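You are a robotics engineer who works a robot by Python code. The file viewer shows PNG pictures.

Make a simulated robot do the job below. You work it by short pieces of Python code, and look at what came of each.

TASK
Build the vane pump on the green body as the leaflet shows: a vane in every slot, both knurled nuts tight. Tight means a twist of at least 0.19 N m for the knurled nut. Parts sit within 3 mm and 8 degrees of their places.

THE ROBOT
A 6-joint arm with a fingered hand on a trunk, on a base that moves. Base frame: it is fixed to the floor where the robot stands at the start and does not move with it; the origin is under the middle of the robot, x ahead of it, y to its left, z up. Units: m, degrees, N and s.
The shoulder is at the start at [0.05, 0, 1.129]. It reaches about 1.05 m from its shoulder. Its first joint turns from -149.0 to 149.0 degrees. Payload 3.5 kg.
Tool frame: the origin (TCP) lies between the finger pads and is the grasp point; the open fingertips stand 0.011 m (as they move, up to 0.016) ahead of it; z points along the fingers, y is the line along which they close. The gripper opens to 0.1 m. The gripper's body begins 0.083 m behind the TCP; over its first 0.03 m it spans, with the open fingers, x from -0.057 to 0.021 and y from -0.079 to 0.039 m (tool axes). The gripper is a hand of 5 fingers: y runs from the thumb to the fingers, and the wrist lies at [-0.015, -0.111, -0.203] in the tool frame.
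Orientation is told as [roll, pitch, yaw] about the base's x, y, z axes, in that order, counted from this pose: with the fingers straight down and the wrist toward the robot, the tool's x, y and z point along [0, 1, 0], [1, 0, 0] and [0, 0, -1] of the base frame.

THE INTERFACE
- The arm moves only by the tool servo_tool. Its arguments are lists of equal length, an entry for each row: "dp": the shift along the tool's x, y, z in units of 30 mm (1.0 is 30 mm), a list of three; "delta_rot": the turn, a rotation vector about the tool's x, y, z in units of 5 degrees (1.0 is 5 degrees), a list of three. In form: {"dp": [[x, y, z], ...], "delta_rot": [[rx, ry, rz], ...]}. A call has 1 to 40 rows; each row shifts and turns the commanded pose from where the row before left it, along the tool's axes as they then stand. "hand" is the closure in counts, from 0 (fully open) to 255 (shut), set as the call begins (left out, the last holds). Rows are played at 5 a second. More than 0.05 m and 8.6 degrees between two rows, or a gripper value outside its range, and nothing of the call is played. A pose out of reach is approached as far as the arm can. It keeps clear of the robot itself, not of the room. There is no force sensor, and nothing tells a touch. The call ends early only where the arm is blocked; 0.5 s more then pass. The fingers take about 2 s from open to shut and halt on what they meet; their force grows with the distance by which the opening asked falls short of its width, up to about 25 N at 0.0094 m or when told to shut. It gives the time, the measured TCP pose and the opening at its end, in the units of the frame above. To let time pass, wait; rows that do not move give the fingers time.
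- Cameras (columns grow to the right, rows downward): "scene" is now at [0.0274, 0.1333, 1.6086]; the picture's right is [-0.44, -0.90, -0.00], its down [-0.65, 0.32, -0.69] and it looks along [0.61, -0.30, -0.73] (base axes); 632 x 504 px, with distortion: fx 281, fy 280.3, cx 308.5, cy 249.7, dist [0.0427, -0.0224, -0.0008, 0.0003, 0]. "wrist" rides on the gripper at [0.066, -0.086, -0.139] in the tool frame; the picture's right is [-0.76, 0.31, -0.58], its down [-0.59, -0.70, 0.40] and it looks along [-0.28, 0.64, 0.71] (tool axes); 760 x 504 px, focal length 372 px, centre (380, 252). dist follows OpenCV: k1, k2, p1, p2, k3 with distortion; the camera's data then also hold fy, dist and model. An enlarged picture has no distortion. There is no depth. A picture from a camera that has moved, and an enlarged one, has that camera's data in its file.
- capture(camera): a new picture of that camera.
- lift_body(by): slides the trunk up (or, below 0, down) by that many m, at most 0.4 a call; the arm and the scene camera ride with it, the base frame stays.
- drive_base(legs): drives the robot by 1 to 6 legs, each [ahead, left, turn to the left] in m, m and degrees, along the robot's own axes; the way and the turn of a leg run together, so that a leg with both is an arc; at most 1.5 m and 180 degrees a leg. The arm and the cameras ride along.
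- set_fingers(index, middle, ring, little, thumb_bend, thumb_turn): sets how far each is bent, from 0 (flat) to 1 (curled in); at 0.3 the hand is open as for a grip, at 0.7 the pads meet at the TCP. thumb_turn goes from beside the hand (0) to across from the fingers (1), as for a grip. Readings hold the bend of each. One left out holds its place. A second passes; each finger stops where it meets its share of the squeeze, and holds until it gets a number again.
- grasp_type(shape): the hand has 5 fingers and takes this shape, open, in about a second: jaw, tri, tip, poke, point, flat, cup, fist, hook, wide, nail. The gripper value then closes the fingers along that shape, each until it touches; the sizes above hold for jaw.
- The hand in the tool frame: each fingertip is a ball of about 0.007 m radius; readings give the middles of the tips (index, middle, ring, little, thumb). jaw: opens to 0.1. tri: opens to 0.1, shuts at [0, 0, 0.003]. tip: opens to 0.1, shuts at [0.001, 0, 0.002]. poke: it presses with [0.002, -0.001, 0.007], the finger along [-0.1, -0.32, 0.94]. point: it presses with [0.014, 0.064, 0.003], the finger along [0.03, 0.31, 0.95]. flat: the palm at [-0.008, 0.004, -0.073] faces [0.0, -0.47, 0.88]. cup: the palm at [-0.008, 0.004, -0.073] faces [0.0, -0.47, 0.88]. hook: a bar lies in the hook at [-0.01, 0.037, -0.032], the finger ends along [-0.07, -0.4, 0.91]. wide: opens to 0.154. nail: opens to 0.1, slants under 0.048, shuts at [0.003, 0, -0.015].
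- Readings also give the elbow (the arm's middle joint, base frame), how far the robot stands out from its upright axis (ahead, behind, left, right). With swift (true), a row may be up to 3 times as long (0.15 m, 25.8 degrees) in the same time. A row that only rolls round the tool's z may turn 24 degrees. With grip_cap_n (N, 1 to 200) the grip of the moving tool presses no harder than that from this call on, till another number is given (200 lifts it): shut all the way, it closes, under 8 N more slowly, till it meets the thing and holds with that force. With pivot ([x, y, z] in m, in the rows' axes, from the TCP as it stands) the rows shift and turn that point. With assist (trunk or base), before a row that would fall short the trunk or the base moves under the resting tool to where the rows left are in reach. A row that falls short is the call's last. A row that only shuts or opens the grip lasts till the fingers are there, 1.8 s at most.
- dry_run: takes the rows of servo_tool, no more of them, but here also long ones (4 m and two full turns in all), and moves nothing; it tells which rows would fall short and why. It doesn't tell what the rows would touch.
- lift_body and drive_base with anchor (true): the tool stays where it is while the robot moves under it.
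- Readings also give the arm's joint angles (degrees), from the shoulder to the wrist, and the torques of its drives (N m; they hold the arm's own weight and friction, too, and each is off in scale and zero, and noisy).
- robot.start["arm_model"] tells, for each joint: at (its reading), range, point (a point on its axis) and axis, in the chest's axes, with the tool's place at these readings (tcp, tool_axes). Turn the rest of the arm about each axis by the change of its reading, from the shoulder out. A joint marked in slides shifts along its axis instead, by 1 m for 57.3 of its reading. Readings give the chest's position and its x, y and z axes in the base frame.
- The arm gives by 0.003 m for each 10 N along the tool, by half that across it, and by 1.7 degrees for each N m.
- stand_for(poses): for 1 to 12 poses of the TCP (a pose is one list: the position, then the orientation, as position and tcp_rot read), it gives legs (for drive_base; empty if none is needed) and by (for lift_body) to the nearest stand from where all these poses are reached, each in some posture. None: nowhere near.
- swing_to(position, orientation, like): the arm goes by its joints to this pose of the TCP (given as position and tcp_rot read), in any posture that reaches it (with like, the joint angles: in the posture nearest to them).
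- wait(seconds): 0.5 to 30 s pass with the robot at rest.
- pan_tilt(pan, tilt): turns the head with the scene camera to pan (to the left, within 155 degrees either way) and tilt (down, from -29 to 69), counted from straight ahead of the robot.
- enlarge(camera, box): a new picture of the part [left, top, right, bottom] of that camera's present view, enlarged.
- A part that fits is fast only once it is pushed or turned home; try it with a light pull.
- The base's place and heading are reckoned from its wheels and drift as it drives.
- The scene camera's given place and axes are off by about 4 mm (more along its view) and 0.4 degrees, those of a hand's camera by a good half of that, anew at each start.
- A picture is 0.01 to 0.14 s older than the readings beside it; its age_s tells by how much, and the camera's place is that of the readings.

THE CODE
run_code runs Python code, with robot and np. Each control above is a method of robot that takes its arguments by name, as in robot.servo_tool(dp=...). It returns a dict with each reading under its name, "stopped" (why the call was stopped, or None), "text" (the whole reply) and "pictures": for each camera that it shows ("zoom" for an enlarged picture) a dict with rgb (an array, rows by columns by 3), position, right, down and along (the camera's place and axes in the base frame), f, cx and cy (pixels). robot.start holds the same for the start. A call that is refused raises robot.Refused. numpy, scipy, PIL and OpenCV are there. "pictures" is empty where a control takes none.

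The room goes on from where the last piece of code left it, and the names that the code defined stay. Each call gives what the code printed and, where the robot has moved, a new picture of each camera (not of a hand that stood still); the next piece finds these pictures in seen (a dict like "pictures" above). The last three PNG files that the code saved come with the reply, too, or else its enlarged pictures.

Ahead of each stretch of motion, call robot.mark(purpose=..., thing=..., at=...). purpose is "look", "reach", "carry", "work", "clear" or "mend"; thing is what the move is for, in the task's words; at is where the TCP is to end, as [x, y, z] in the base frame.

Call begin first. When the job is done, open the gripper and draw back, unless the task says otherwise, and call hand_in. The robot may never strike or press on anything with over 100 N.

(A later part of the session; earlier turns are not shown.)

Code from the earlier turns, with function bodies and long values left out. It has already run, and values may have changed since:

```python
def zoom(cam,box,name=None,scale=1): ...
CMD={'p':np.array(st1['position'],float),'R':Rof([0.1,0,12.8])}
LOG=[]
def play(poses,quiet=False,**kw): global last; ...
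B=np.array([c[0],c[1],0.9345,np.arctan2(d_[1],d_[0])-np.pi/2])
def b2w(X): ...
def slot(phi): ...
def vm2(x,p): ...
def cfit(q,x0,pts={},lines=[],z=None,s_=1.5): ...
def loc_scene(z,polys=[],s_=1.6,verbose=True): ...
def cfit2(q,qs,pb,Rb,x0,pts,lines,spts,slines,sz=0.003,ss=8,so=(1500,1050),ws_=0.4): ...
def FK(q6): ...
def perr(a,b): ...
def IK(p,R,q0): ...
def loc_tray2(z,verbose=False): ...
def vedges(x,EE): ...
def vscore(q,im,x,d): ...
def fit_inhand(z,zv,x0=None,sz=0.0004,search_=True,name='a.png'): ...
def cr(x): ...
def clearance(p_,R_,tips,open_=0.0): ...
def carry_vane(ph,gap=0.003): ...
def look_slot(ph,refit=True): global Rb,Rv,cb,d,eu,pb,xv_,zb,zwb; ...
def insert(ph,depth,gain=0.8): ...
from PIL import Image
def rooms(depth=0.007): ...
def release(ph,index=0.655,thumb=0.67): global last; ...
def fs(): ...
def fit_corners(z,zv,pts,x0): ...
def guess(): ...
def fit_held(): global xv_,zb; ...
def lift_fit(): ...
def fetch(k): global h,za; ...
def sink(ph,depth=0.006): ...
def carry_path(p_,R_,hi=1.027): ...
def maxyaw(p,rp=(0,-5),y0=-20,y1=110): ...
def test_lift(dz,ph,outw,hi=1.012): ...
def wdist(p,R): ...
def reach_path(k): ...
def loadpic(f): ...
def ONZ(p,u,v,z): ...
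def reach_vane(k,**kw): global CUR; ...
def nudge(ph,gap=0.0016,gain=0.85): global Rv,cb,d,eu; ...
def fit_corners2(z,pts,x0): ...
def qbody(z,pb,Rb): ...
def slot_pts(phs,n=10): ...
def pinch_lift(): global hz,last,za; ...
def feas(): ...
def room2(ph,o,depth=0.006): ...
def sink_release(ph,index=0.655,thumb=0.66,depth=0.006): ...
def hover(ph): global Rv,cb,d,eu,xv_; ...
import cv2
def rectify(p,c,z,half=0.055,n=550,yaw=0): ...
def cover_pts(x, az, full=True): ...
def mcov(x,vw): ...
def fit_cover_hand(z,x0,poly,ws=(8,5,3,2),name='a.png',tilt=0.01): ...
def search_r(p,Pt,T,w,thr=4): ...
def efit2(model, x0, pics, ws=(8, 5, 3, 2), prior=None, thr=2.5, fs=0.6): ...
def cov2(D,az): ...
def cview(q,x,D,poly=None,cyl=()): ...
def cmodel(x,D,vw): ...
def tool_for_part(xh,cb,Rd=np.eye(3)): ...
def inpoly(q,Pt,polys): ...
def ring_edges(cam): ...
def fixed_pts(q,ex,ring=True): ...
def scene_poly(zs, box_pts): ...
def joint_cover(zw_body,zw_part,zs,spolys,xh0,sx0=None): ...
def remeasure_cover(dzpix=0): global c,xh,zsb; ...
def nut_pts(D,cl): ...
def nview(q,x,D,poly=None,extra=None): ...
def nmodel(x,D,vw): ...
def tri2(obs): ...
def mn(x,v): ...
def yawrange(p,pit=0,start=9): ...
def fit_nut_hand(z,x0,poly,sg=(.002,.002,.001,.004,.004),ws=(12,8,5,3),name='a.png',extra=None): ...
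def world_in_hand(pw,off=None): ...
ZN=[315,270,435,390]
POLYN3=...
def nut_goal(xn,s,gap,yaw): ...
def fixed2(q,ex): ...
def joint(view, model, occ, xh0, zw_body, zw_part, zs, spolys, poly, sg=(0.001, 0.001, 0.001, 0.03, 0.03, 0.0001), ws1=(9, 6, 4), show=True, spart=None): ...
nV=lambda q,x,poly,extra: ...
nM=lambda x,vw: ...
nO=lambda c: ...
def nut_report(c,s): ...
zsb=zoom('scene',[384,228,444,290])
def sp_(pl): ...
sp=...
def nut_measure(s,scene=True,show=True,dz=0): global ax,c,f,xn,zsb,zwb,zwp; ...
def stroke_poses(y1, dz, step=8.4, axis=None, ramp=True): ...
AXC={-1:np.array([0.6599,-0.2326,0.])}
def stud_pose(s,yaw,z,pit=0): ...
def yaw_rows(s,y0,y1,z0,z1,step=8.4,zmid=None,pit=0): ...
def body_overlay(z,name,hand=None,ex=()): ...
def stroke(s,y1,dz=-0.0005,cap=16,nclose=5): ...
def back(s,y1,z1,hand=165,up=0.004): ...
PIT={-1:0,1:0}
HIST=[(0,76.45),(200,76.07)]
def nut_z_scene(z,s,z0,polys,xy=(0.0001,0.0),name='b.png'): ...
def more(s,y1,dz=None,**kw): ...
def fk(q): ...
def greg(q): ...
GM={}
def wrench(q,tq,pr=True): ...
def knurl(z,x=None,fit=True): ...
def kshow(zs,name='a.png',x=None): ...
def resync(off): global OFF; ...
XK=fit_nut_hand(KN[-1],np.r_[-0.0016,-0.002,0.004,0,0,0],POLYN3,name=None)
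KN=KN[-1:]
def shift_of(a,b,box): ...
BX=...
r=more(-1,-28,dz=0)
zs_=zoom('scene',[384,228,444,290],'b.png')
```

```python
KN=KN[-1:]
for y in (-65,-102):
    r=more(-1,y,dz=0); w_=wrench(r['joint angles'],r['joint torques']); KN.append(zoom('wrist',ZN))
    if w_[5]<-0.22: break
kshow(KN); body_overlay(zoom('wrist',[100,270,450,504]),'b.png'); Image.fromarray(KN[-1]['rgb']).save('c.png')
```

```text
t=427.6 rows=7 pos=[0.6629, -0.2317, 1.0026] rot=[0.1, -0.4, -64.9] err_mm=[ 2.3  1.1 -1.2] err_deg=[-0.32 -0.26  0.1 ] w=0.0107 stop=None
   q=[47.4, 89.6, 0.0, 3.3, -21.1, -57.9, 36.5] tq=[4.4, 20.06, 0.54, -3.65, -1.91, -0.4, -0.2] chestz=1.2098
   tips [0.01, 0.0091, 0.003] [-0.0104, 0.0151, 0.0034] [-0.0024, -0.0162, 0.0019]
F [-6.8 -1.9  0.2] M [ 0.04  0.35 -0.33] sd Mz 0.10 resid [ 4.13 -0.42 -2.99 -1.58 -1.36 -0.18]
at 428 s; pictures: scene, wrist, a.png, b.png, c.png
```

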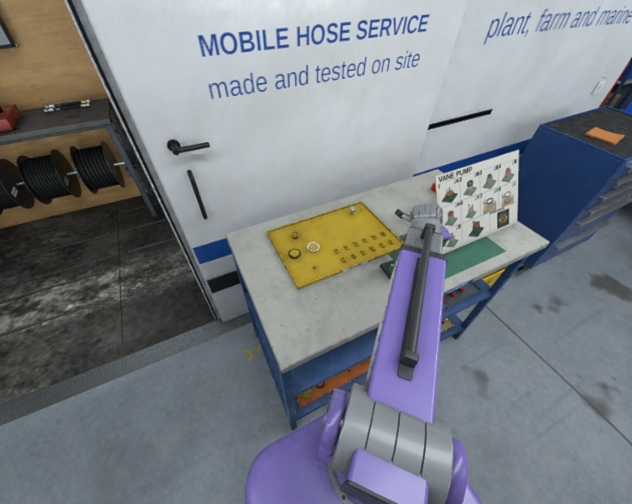

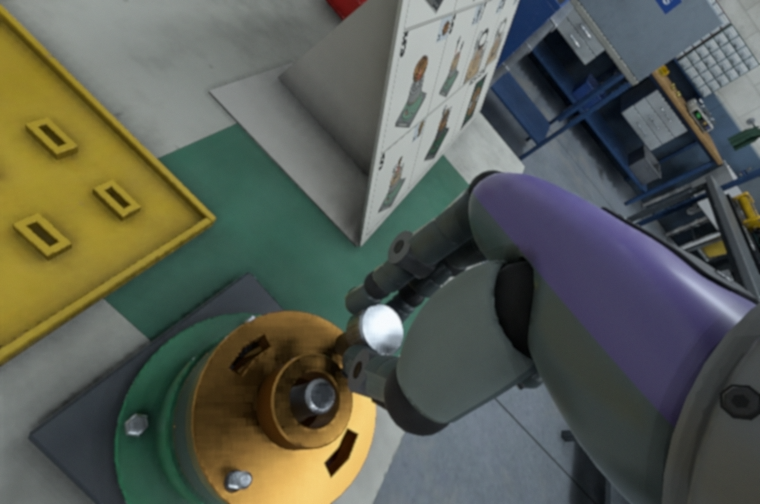

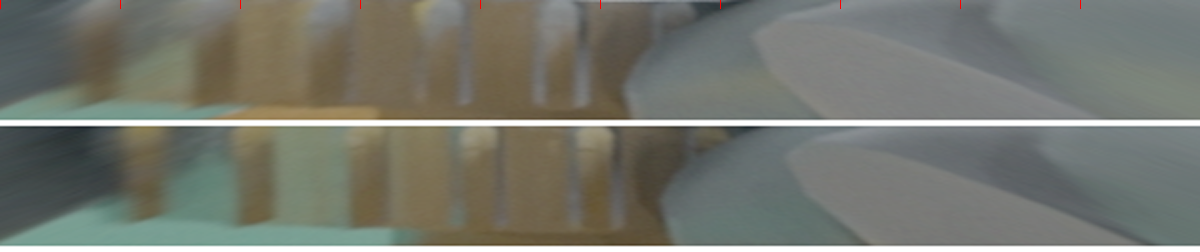

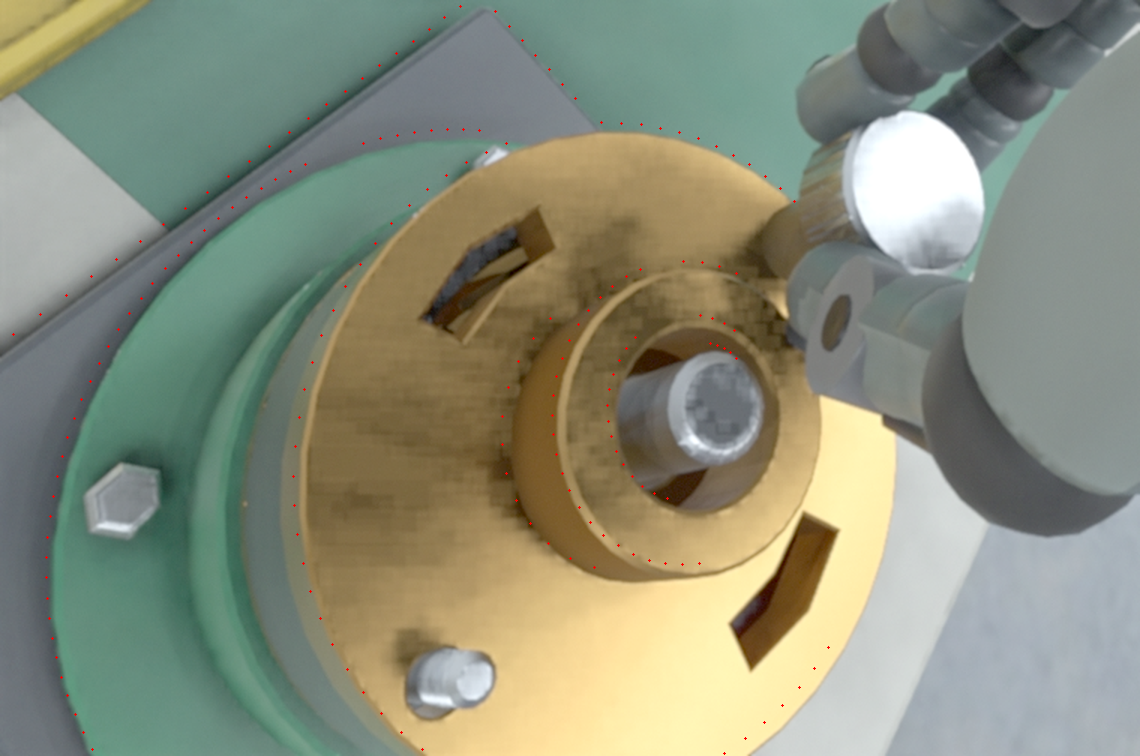

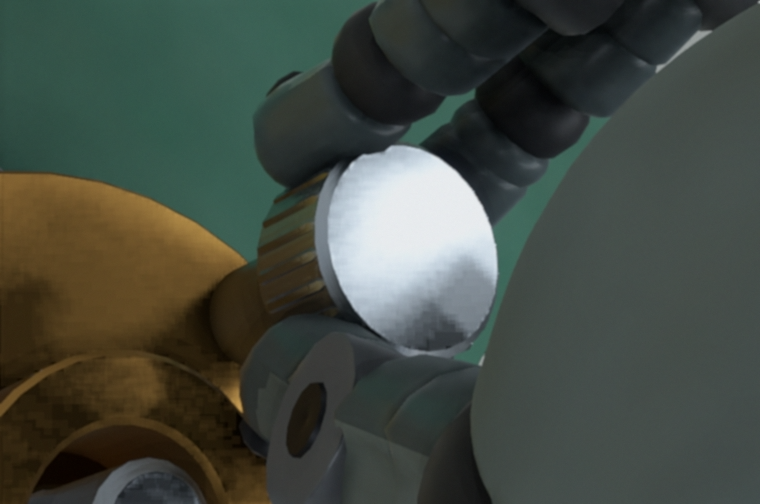

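```python
KN=KN[-1:]
XK=np.r_[-0.0016,-0.0032,0.0034,0,0,0]
r=more(-1,-87,dz=0); w_=wrench(r['joint angles'],r['joint torques']); KN.append(zoom('wrist',ZN))
kshow(KN); body_overlay(zoom('wrist',[100,270,450,504]),'b.png'); Image.fromarray(KN[-1]['rgb']).save('c.png')
```

```text
t=429.1 rows=5 pos=[0.6625, -0.2332, 1.0037] rot=[0.4, -0.6, -87.0] err_mm=[ 2.3 -0.  -0.1] err_deg=[-0.58 -0.43  0.  ] w=0.0095 stop=None
   q=[43.9, 89.6, 0.0, 4.6, -32.4, -69.2, 62.2] tq=[3.15, 19.1, 0.47, -7.68, -1.54, -1.52, -0.32] chestz=1.2098
   tips [0.01, 0.0091, 0.003] [-0.0101, 0.0154, 0.0052] [-0.0024, -0.0162, 0.0019]
F [-7.8  2.3 -1. ] M [ 0.01  0.27 -0.21] sd Mz 0.09 resid [ 2.88 -2.29 -7.02 -0.89 -2.13 -0.29]
at 429 s; pictures: scene, wrist, a.png, b.png, c.png
```

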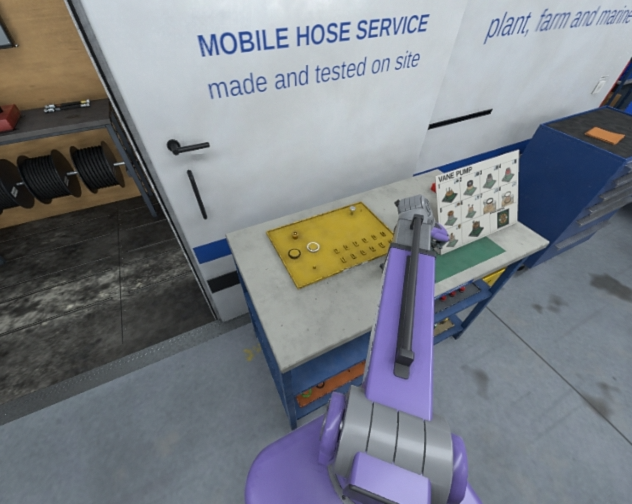

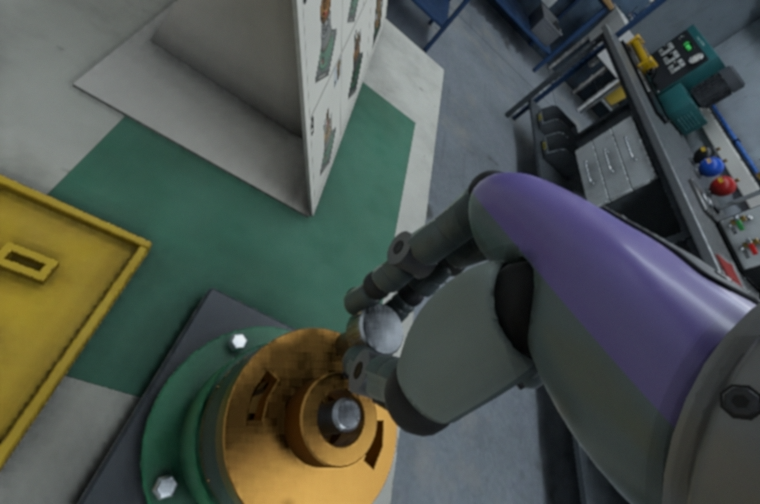

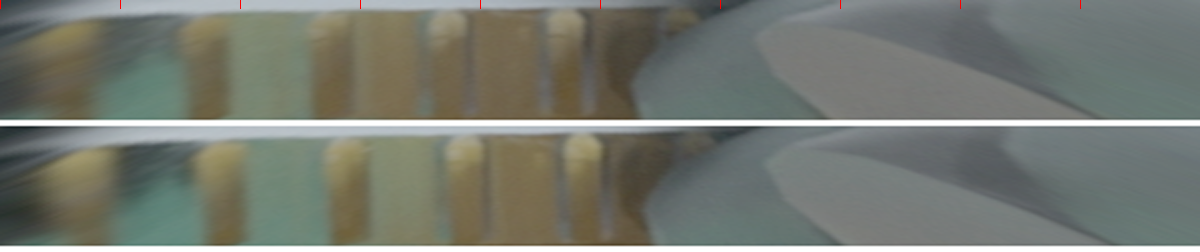

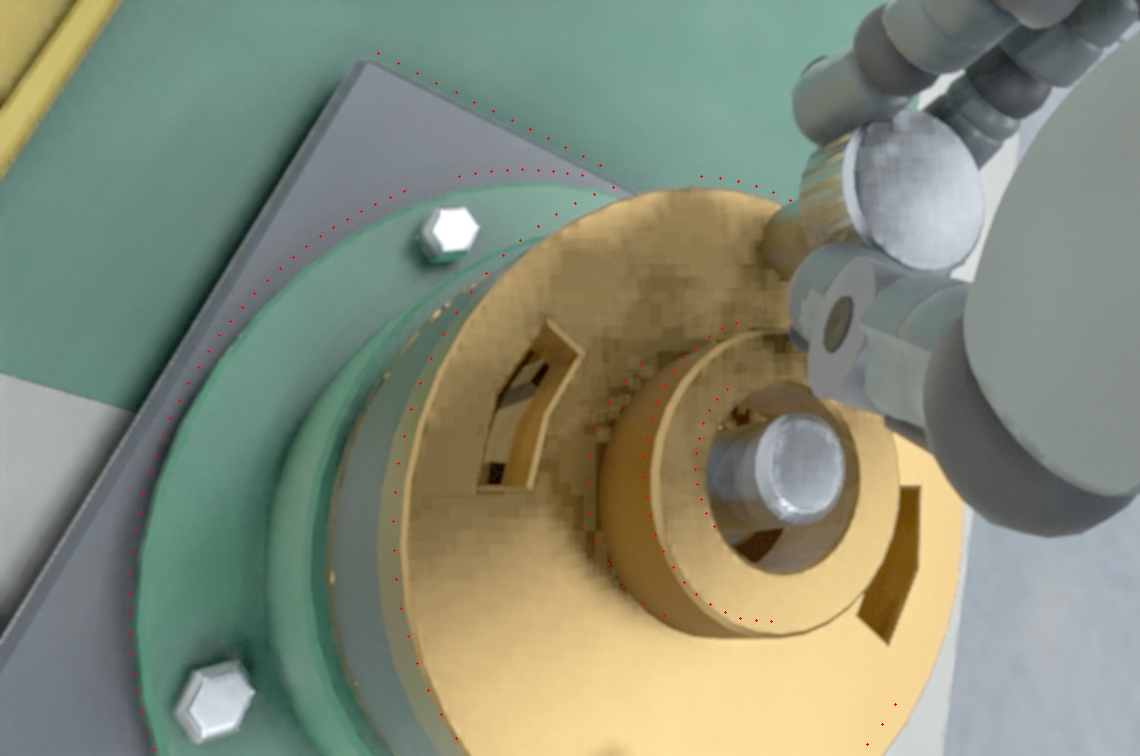

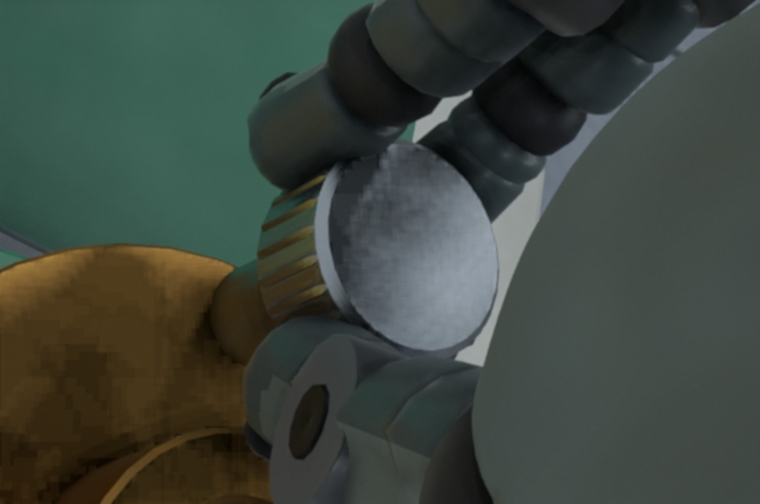

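```python
def tw7(q,tq):
    pts,axs,fr,tcp,Rt=fk(q); w=wrench(q,tq,False); Ft=Rt.T@w[:3]; d7=tq[6]-np.r_[greg(q)[6],1]@GM[6][0]
    print('   F tool',Ft.round(1),'d7 %.2f'%d7,'twist(j7) %.2f'%((d7-0.04-0.045*Ft[0]-0.012*Ft[1]+0.009*Ft[2])/0.8),'Mz %.2f'%-w[5])
for l in LOG[106:]:
    print(l[3][2],end=''); tw7(l[4],l[5])
KN=KN[-1:]
r=more(-1,-109,dz=0); tw7(r['joint angles'],r['joint torques']); KN.append(zoom('wrist',ZN))
kshow(KN); body_overlay(zoom('wrist',[100,270,450,504]),'b.png'); Image.fromarray(KN[-1]['rgb']).save('c.png')
```

```text
37.9   F tool [-0.3 -0.2  1. ] d7 -0.01 twist(j7) -0.04 Mz 0.06
37.9   F tool [-0.5  0.8  1.6] d7 -0.04 twist(j7) -0.06 Mz 0.00
-159.8   F tool [-0.8  2.6 -5.3] d7 0.05 twist(j7) -0.04 Mz 0.03
38.1   F tool [0.6 0.3 0.9] d7 -0.04 twist(j7) -0.13 Mz -0.01
-112.3   F tool [-2.1  0.8 -0.6] d7 -0.06 twist(j7) -0.02 Mz 0.15
-162.0   F tool [-4.8  2.8  0.1] d7 -0.16 twist(j7) -0.03 Mz 0.06
37.9   F tool [ 0.1 -0.8  2.2] d7 -0.06 twist(j7) -0.09 Mz -0.08
-159.9   F tool [1.3 0.2 0.1] d7 0.13 twist(j7) 0.04 Mz 0.06
78.2   F tool [-0.   0.4  0.3] d7 -0.01 twist(j7) -0.06 Mz 0.01
-160.1   F tool [ 1.7 -1.6 -2.6] d7 0.09 twist(j7) -0.04 Mz -0.15
78.0   F tool [-0.1  0.7 -0.1] d7 0.04 twist(j7) -0.00 Mz -0.04
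-160.1   F tool [ 0.1 -0.2 -1.6] d7 0.05 twist(j7) -0.00 Mz -0.08
77.9   F tool [0.7 0.8 1.1] d7 0.06 twist(j7) -0.02 Mz 0.09
-70.3   F tool [ 4.   1.5 -2.8] d7 0.27 twist(j7) 0.02 Mz 0.23
-92.0   F tool [ 5.7 -0.5 -3.4] d7 0.35 twist(j7) 0.03 Mz 0.04
-159.7   F tool [ 1.2 -0.7 -1.1] d7 0.04 twist(j7) -0.06 Mz -0.01
57.9   F tool [0.1 1.1 2.1] d7 0.02 twist(j7) -0.02 Mz -0.04
20.8   F tool [ 1.6  1.  -0.7] d7 0.02 twist(j7) -0.14 Mz -0.03
-15.9   F tool [ 1.6  4.5 -1.8] d7 0.21 twist(j7) 0.03 Mz 0.06
-53.0   F tool [ 3.6  2.7 -2. ] d7 0.21 twist(j7) -0.05 Mz 0.10
-89.9   F tool [ 4.6  1.2 -3.6] d7 0.25 twist(j7) -0.06 Mz -0.03
-126.9   F tool [ 4.7  0.5 -0.4] d7 0.33 twist(j7) 0.09 Mz -0.11
-159.7   F tool [ 1.1  1.4 -1.5] d7 0.14 twist(j7) 0.03 Mz -0.01
38.0   F tool [0.3 0.1 0.4] d7 -0.04 twist(j7) -0.11 Mz -0.04
15.9   F tool [-2.7 -0.3 -0.4] d7 -0.05 twist(j7) 0.04 Mz 0.22
-5.9   F tool [-4.6 -0.9 -0.2] d7 -0.20 twist(j7) -0.03 Mz 0.13
-28.1   F tool [-3.4 -1.1  1. ] d7 -0.24 twist(j7) -0.13 Mz -0.01
-64.9   F tool [-7.1  0.4 -0.2] d7 -0.18 twist(j7) 0.12 Mz 0.33
-87.0   F tool [-8.  -1.   0.9] d7 -0.29 twist(j7) 0.06 Mz 0.21
t=430.8 rows=5 pos=[0.6626, -0.2347, 1.0035] rot=[0.4, -0.2, -108.9] err_mm=[ 3.  -1.4 -0.3] err_deg=[-0.32 -0.31  0.1 ] w=0.01 stop=None
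   q=[41.9, 89.7, 0.0, 6.8, -36.8, -83.1, 82.3] tq=[0.43, 18.87, 0.08, -11.54, -0.68, -2.67, -0.44] chestz=1.2091
   tips [0.0092, 0.0104, 0.0039] [-0.01, 0.0139, 0.0038] [0.0008, -0.0185, 0.0018]
   F tool [-10.7  -3.4   1.3] d7 -0.41 twist(j7) 0.10 Mz 0.22
at 431 s; pictures: scene, wrist, a.png, b.png, c.png
```

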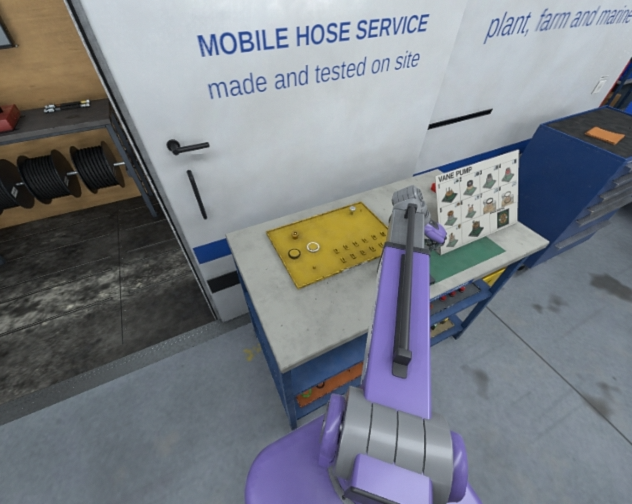

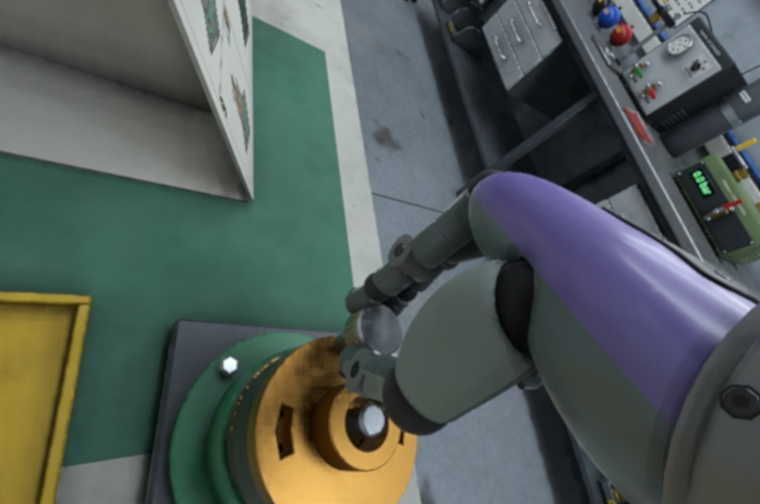

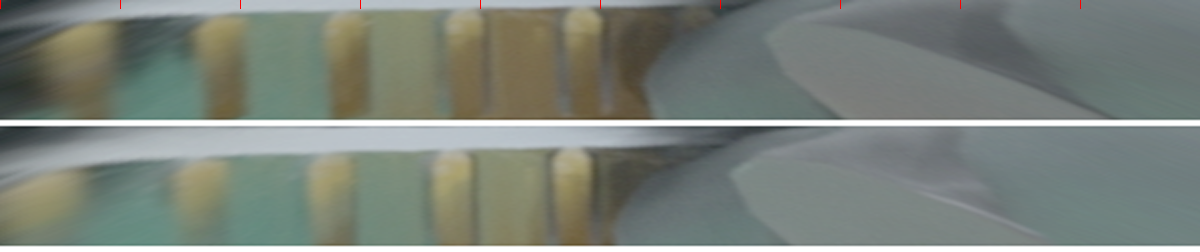

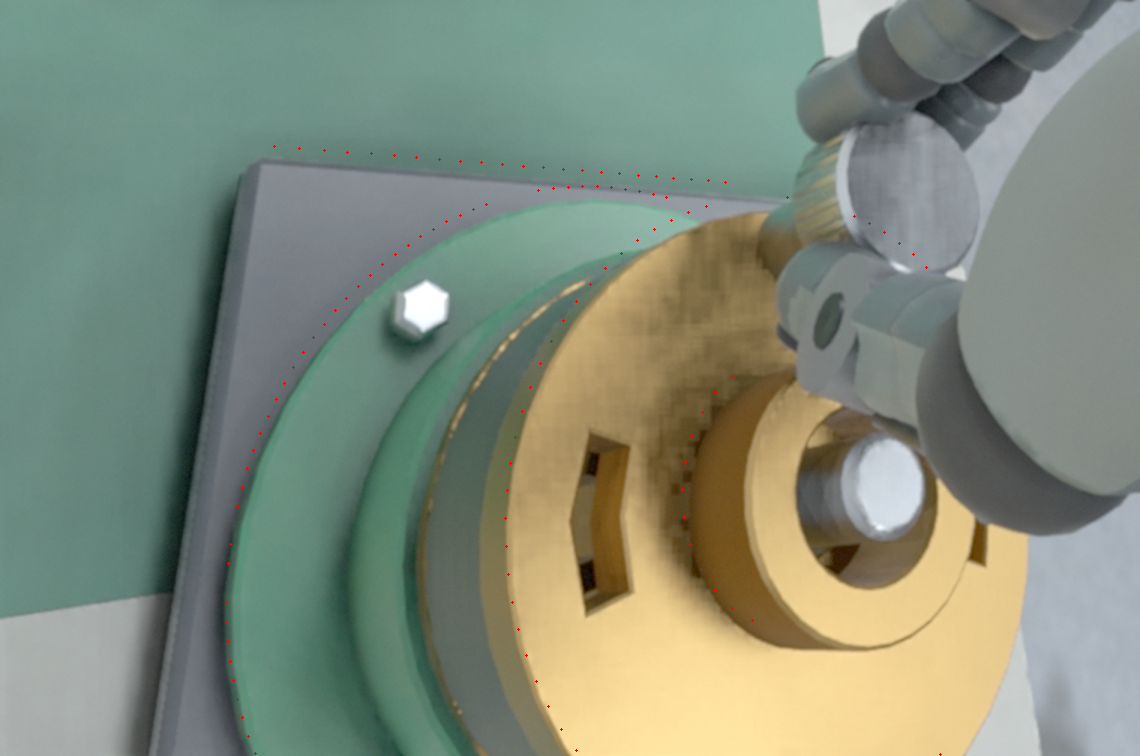

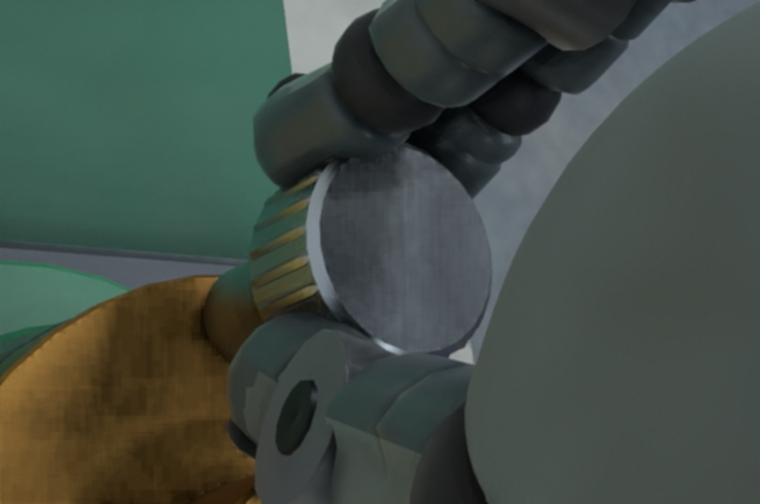

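```python
KN=KN[-1:]
r=more(-1,-131,dz=0); tw7(r['joint angles'],r['joint torques']); KN.append(zoom('wrist',ZN))
kshow(KN); body_overlay(zoom('wrist',[100,270,450,504]),'b.png'); Image.fromarray(KN[-1]['rgb']).save('c.png')
```

```text
t=432.2 rows=5 pos=[0.6603, -0.2357, 1.0029] rot=[0.4, 0.0, -130.9] err_mm=[ 1.3 -2.4 -0.9] err_deg=[-0.26 -0.3   0.1 ] w=0.0091 stop=None
   q=[41.6, 89.7, 0.0, 9.2, -36.5, -96.7, 99.9] tq=[0.27, 22.23, 0.92, -6.38, -0.54, -2.01, -0.16] chestz=1.2091
   tips [0.0093, 0.0092, 0.0029] [-0.006, 0.0137, 0.0035] [-0.0001, -0.0177, 0.0022]
   F tool [-6.2 -0.3 -0.3] d7 -0.13 twist(j7) 0.13 Mz 0.35
at 432 s; pictures: scene, wrist, a.png, b.png, c.png
```

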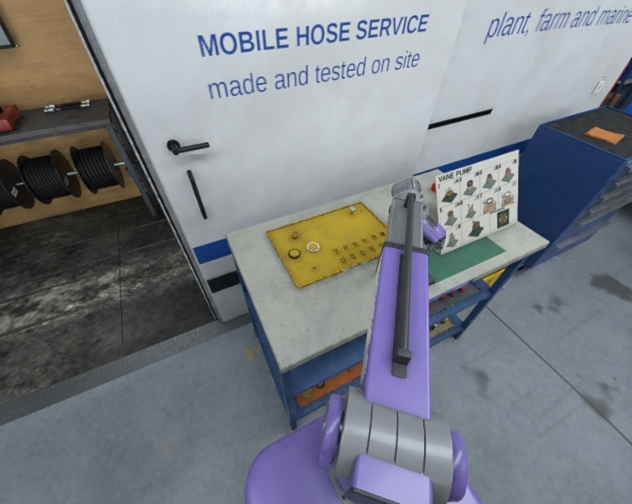

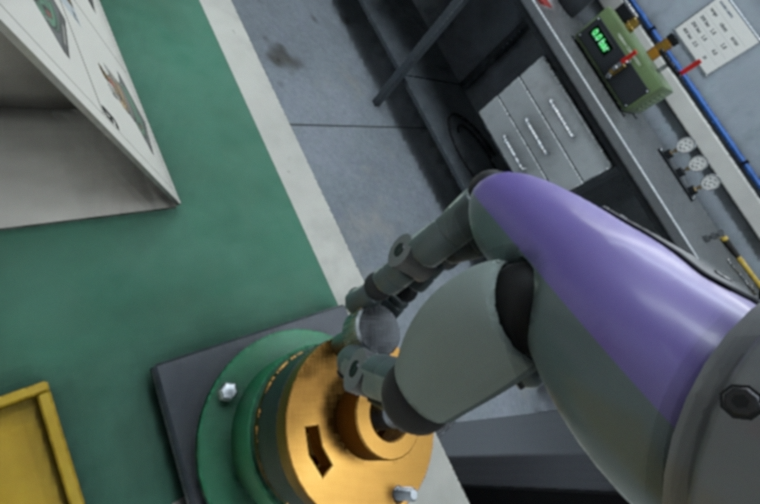

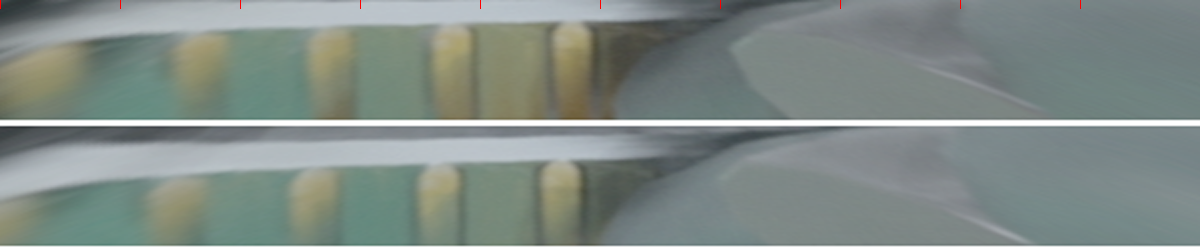

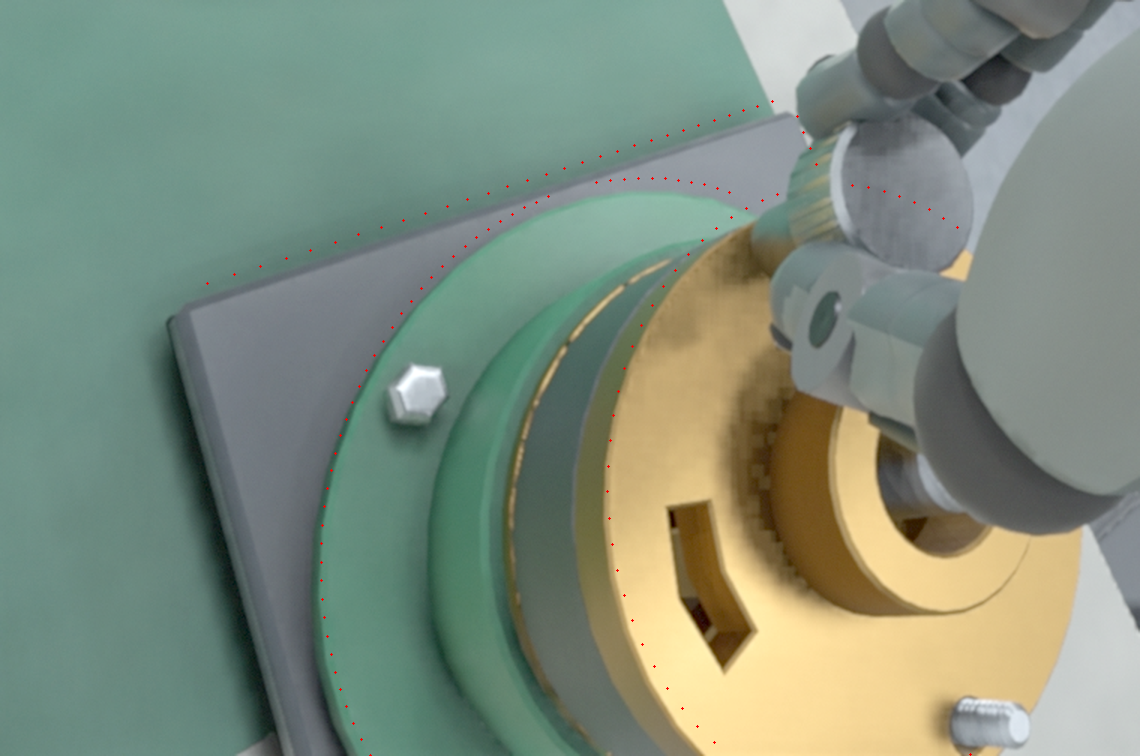

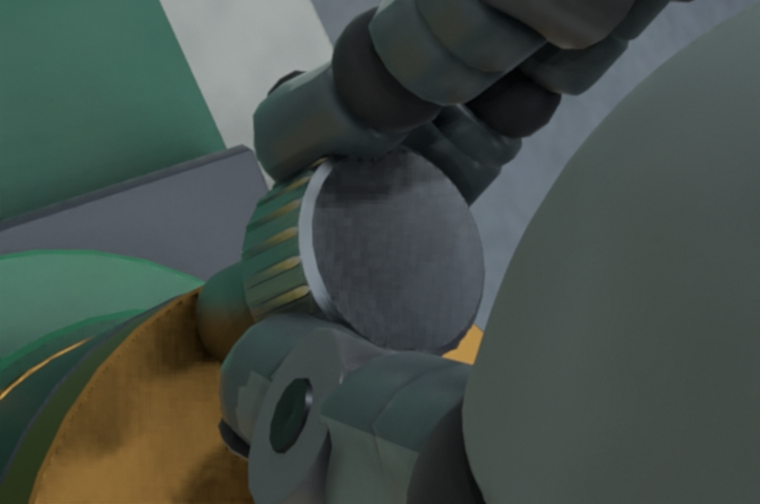

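```python
KN=KN[-1:]
r=more(-1,-153,dz=0); tw7(r['joint angles'],r['joint torques']); KN.append(zoom('wrist',ZN))
kshow(KN); body_overlay(zoom('wrist',[100,270,450,504]),'b.png'); Image.fromarray(KN[-1]['rgb']).save('c.png')
```

```text
t=433.6 rows=5 pos=[0.66, -0.2358, 1.0028] rot=[0.8, -0.2, -152.8] err_mm=[ 1.5 -2.8 -1. ] err_deg=[-0.8  -0.19  0.2 ] w=0.0079 stop=None
   q=[42.4, 89.7, 0.0, 11.5, -32.6, -108.5, 118.0] tq=[-0.87, 23.01, 0.72, -7.66, 0.08, -2.61, -0.29] chestz=1.2091
   tips [0.0093, 0.0092, 0.0029] [-0.0059, 0.0148, 0.0041] [-0.0013, -0.0177, 0.0023]
   F tool [-8.   1.1 -0.6] d7 -0.26 twist(j7) 0.05 Mz 0.22
at 434 s; pictures: scene, wrist, a.png, b.png, c.png
```

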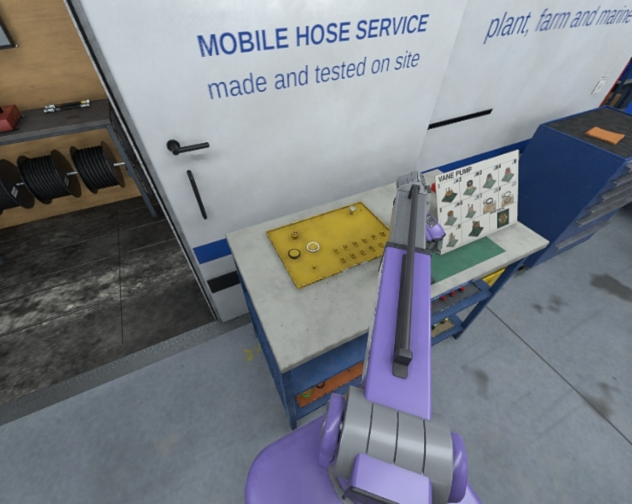

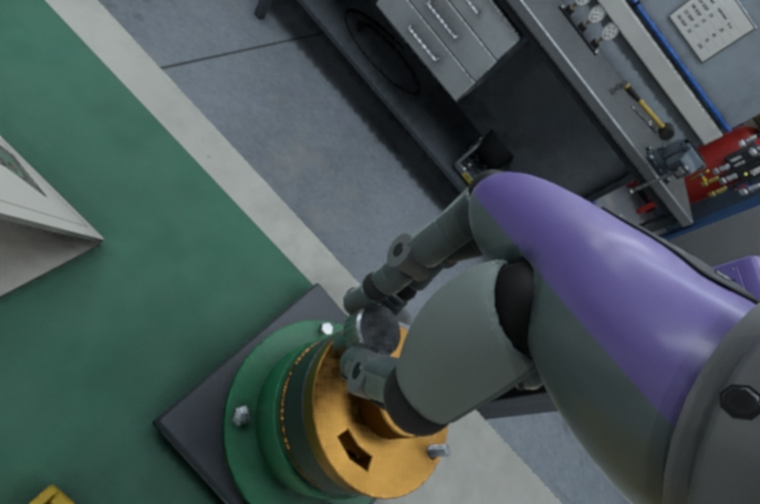

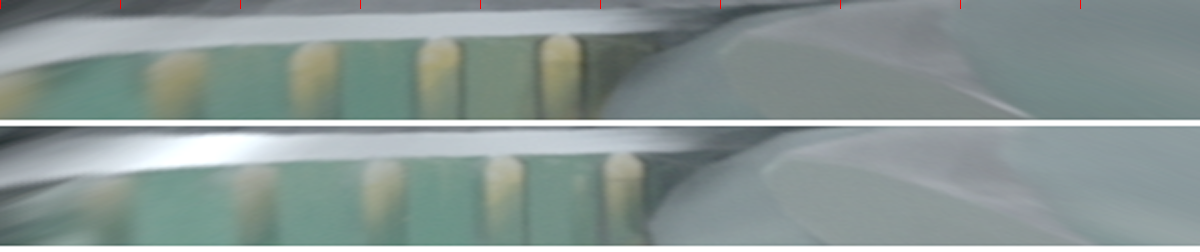

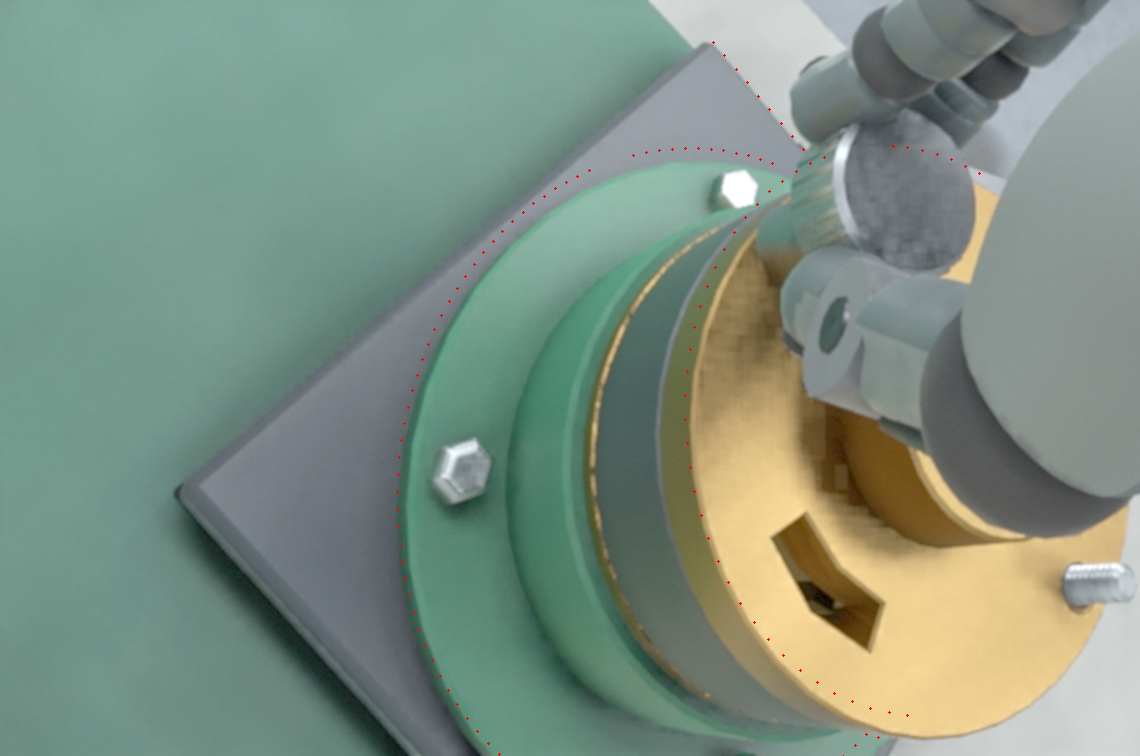

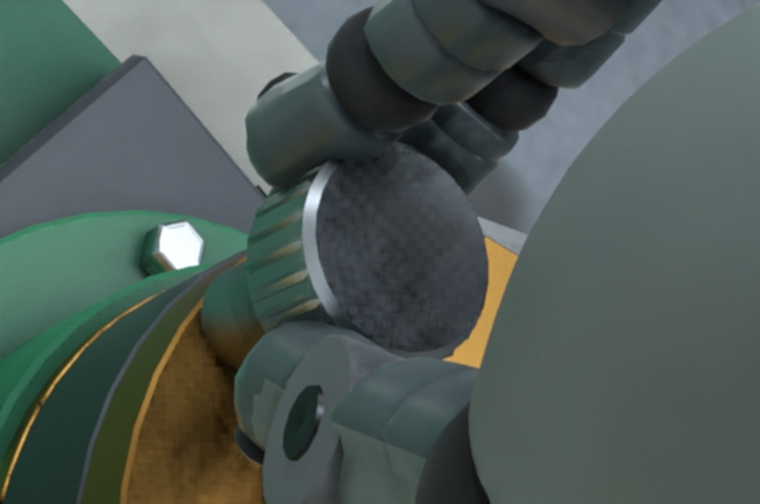

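```python
AXC[-1]=b2w(np.array([0,-.0375,0.]))*[1,1,0]
back(-1,38,B[2]+0.0726-0.0035,hand=160); fs()
xn=world_in_hand(b2w(np.array([0,-.0375,.0727])))
zsb_old=zsb
nut_measure(-1,dz=4); zt=nut_z_scene(zsb,-1,0.0727,[np.array(s_)+[0,4] for s_ in sp],name=None); HIST.append((HIST[-1][0]+191,round(zt*1e3,2))); print(HIST)
for k in ('tray','plateL','boltL','boltF','port','slotF'): print(k,shift_of(zsb_old,zsb,BX[k]))
print('nut',shift_of(zsb_old,zsb,(375,135,435,190)))
```

```text
t=440.9 rows=28 pos=[0.6582, -0.2313, 1.0026] rot=[-0.3, 0.1, 37.9] err_mm=[-1.7 -0.  -0.3] err_deg=[-0.3  -0.11 -0.1 ] w=0.0373 stop=None
   q=[61.4, 89.6, 0.0, 9.0, 36.8, -87.5, -87.6] tq=[0.04, 22.86, 0.52, -0.47, 0.86, 0.06, 0.03] chestz=1.2092
440.9 w 0.0373 [0.55, 0.55, 0.93, 0.96, 0.56, 1.0] [0.0091, 0.0263, 0.004] [0.0001, -0.0273, 0.0033]
n [215, 32, 260, 67] med 0.27 hand off [-1.55  0.16 -0.78] in hand [-0.72 -1.63  4.27] [ 0.53  0.19 -0.  ]
nut top [-0.43 -0.16 72.6 ] foot [-0.48 -0.05 37.49] axis lean deg [ 0.07 -0.19]
nut top z 72.58 [261, 67] med 0.27
[(0, 76.45), (200, 76.07), (398, 75.57), (636, np.float64(74.9)), (874, np.float64(74.18)), (1112, np.float64(73.57)), (1330, np.float64(72.98)), (1521, np.float64(72.58))]
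tray [-0.04 -0.  ]
plateL [0.02 0.02]
boltL [0.01 0.02]
boltF [-0.04  0.03]
port [-0.08  0.07]
slotF [-1.26 -0.75]
nut [-0.36  0.43]
at 441 s; pictures: scene, wrist, a.png, b.png
```

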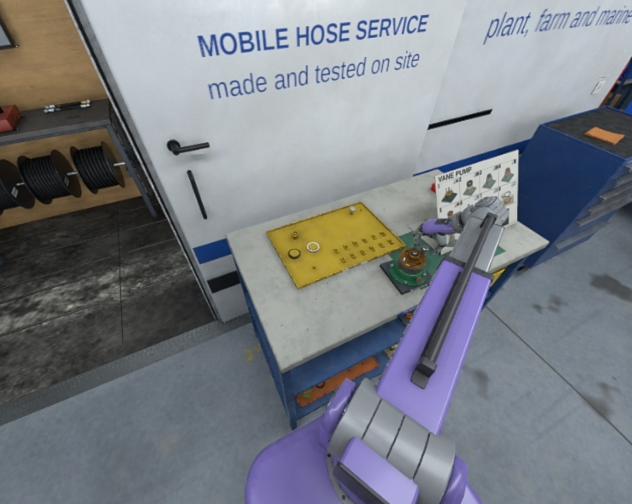

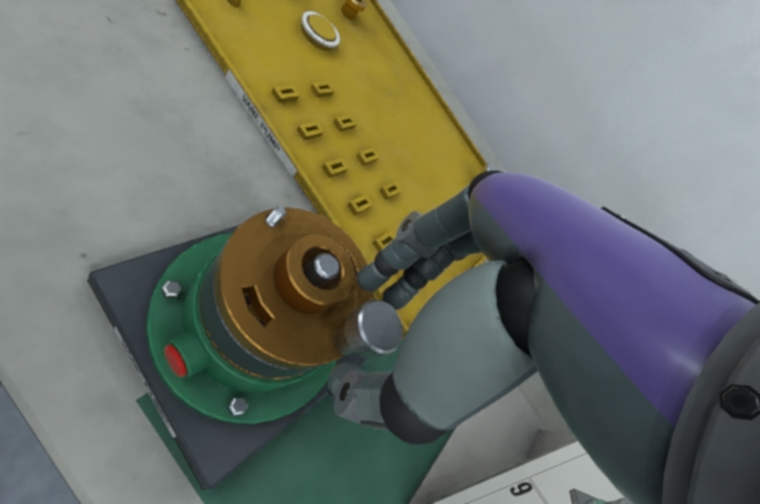

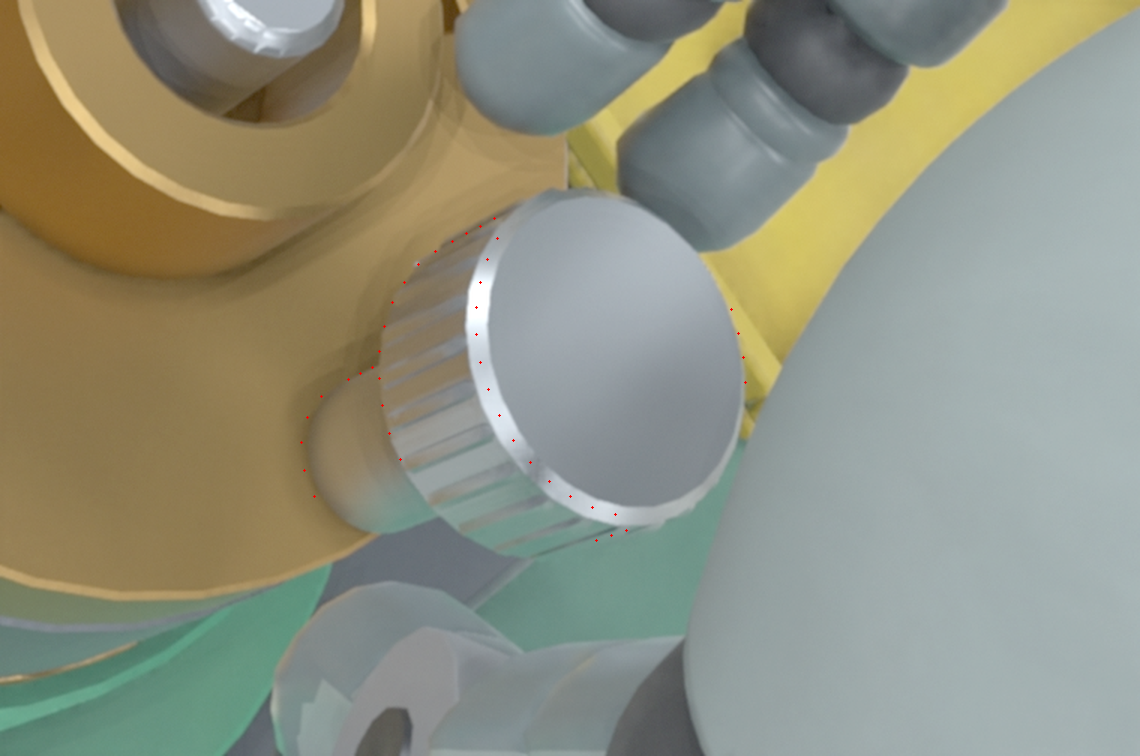

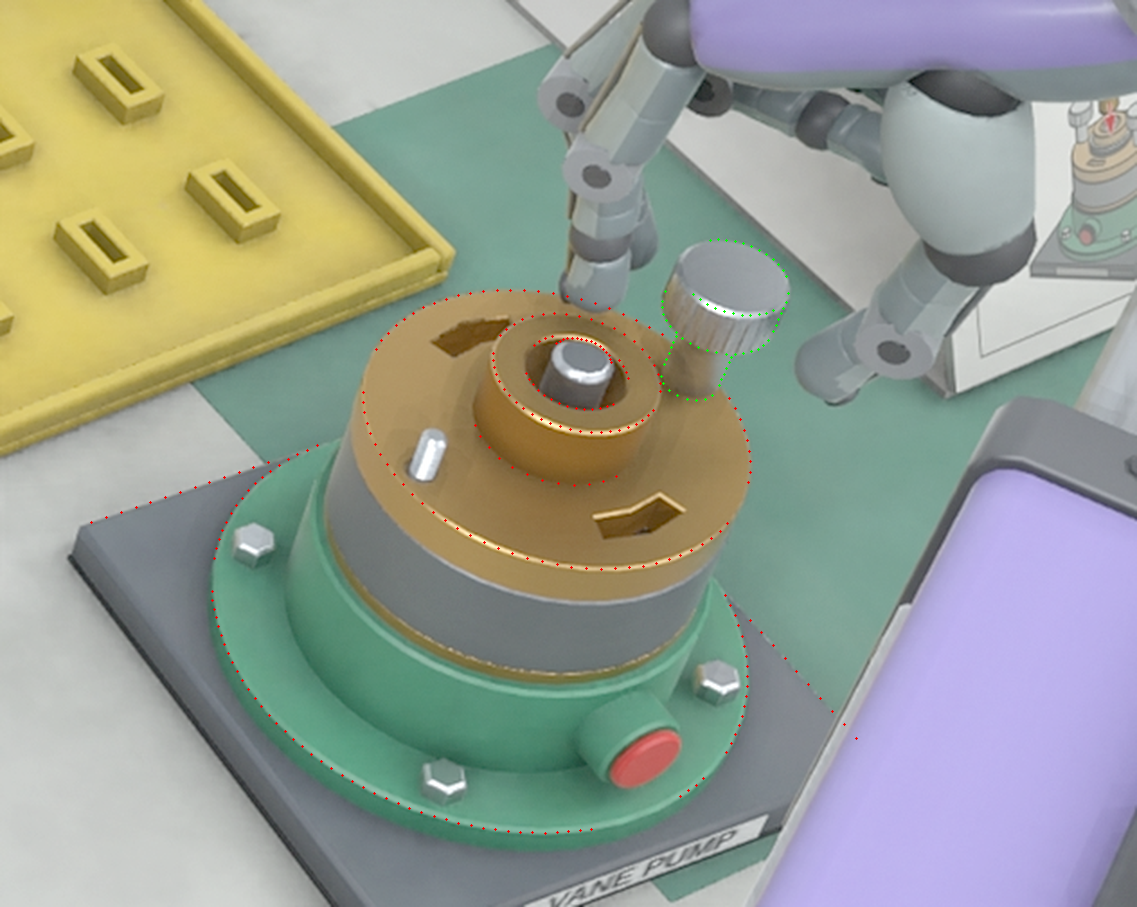

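```python
resync([-0.0015,0.0001,-0.0007])
p,R=stud_pose(-1,38,B[2]+0.0727-0.0038); print((p-CMD['p'])*1e3)
robot.mark(purpose='work',thing='knurled nut',at=stud_pose(-1,0,p[2])[0].tolist())
r=play([(p,R)]*7+[stud_pose(-1,34.5,p[2]),stud_pose(-1,31,p[2])],hand=255,grip_cap_n=25); print(r['fingertips'][:2],r['fingertips'][4]); tw7(r['joint angles'],r['joint torques'])
KN=[zoom('wrist',ZN)]; KS=[zsb,zoom('scene',[384,228,444,290])]; KY=[r['tcp_rot'][2]]
def nudge(s,d,n=2):
    y0=CMD['yaw']; r=play([stud_pose(s,y0+d*(k+1)/n,CMD['p'][2],PIT[s]) for k in range(n)],quiet=True)
    print(r['tcp_rot'],((np.array(r['position'])-CMD['p'])*1e3).round(1),r['fingertips'][:2],r['fingertips'][4]); tw7(r['joint angles'],r['joint torques'])
    KN.append(zoom('wrist',ZN)); KS.append(zoom('scene',[384,228,444,290])); KY.append(r['tcp_rot'][2])
for k in range(3): nudge(-1,-10)
XK=np.r_[-0.0014,-0.0012,0.0038,0,0,0]
kshow(KN)
Image.fromarray(np.hstack([cv2.resize(k['rgb'][125:225,360:450],None,fx=3,fy=3,interpolation=cv2.INTER_CUBIC) for k in KS])).save('b.png'); Image.fromarray(KN[-1]['rgb']).save('c.png')
```

```text
[ 1.5 -0.1  0.5]
t=443.2 rows=9 pos=[0.6602, -0.2315, 1.0029] rot=[-0.2, -0.1, 31.0] err_mm=[ 0.1 -0.1  0.2] err_deg=[-0.12 -0.19 -0.  ] w=0.0131 stop=None
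   q=[61.4, 89.6, 0.0, 8.3, 36.8, -83.2, -82.0] tq=[0.77, 26.13, 0.69, 2.23, 0.77, 0.92, -0.12] chestz=1.2092
[[0.0086, 0.0107, 0.0027], [-0.0091, 0.0128, 0.0039]] [-0.0002, -0.0193, 0.003]
   F tool [-3.  -0.2 -1.7] d7 -0.10 twist(j7) -0.02 Mz -0.00
[-0.1, -0.1, 20.9] [ 0.9 -0.7 -0.5] [[0.0086, 0.0107, 0.0027], [-0.0083, 0.0125, 0.0035]] [-0.0018, -0.0188, 0.0022]
   F tool [ 1.7 -2.2 -0.2] d7 0.06 twist(j7) -0.04 Mz -0.05
[-0.1, -0.5, 11.0] [ 0.5 -0.9 -0.6] [[0.0105, 0.0098, 0.0026], [-0.0064, 0.013, 0.0039]] [-0.0038, -0.0175, 0.002]
   F tool [ 2.  -2.  -0.1] d7 0.19 twist(j7) 0.11 Mz 0.14
[0.1, -0.2, 1.3] [ 0.4 -1.3 -0.4] [[0.0098, 0.0104, 0.0031], [-0.0081, 0.0128, 0.004]] [-0.0026, -0.0176, 0.0017]
   F tool [1.4 0.  0.9] d7 0.31 twist(j7) 0.27 Mz 0.32
at 446 s; pictures: scene, wrist, a.png, b.png, c.png
```

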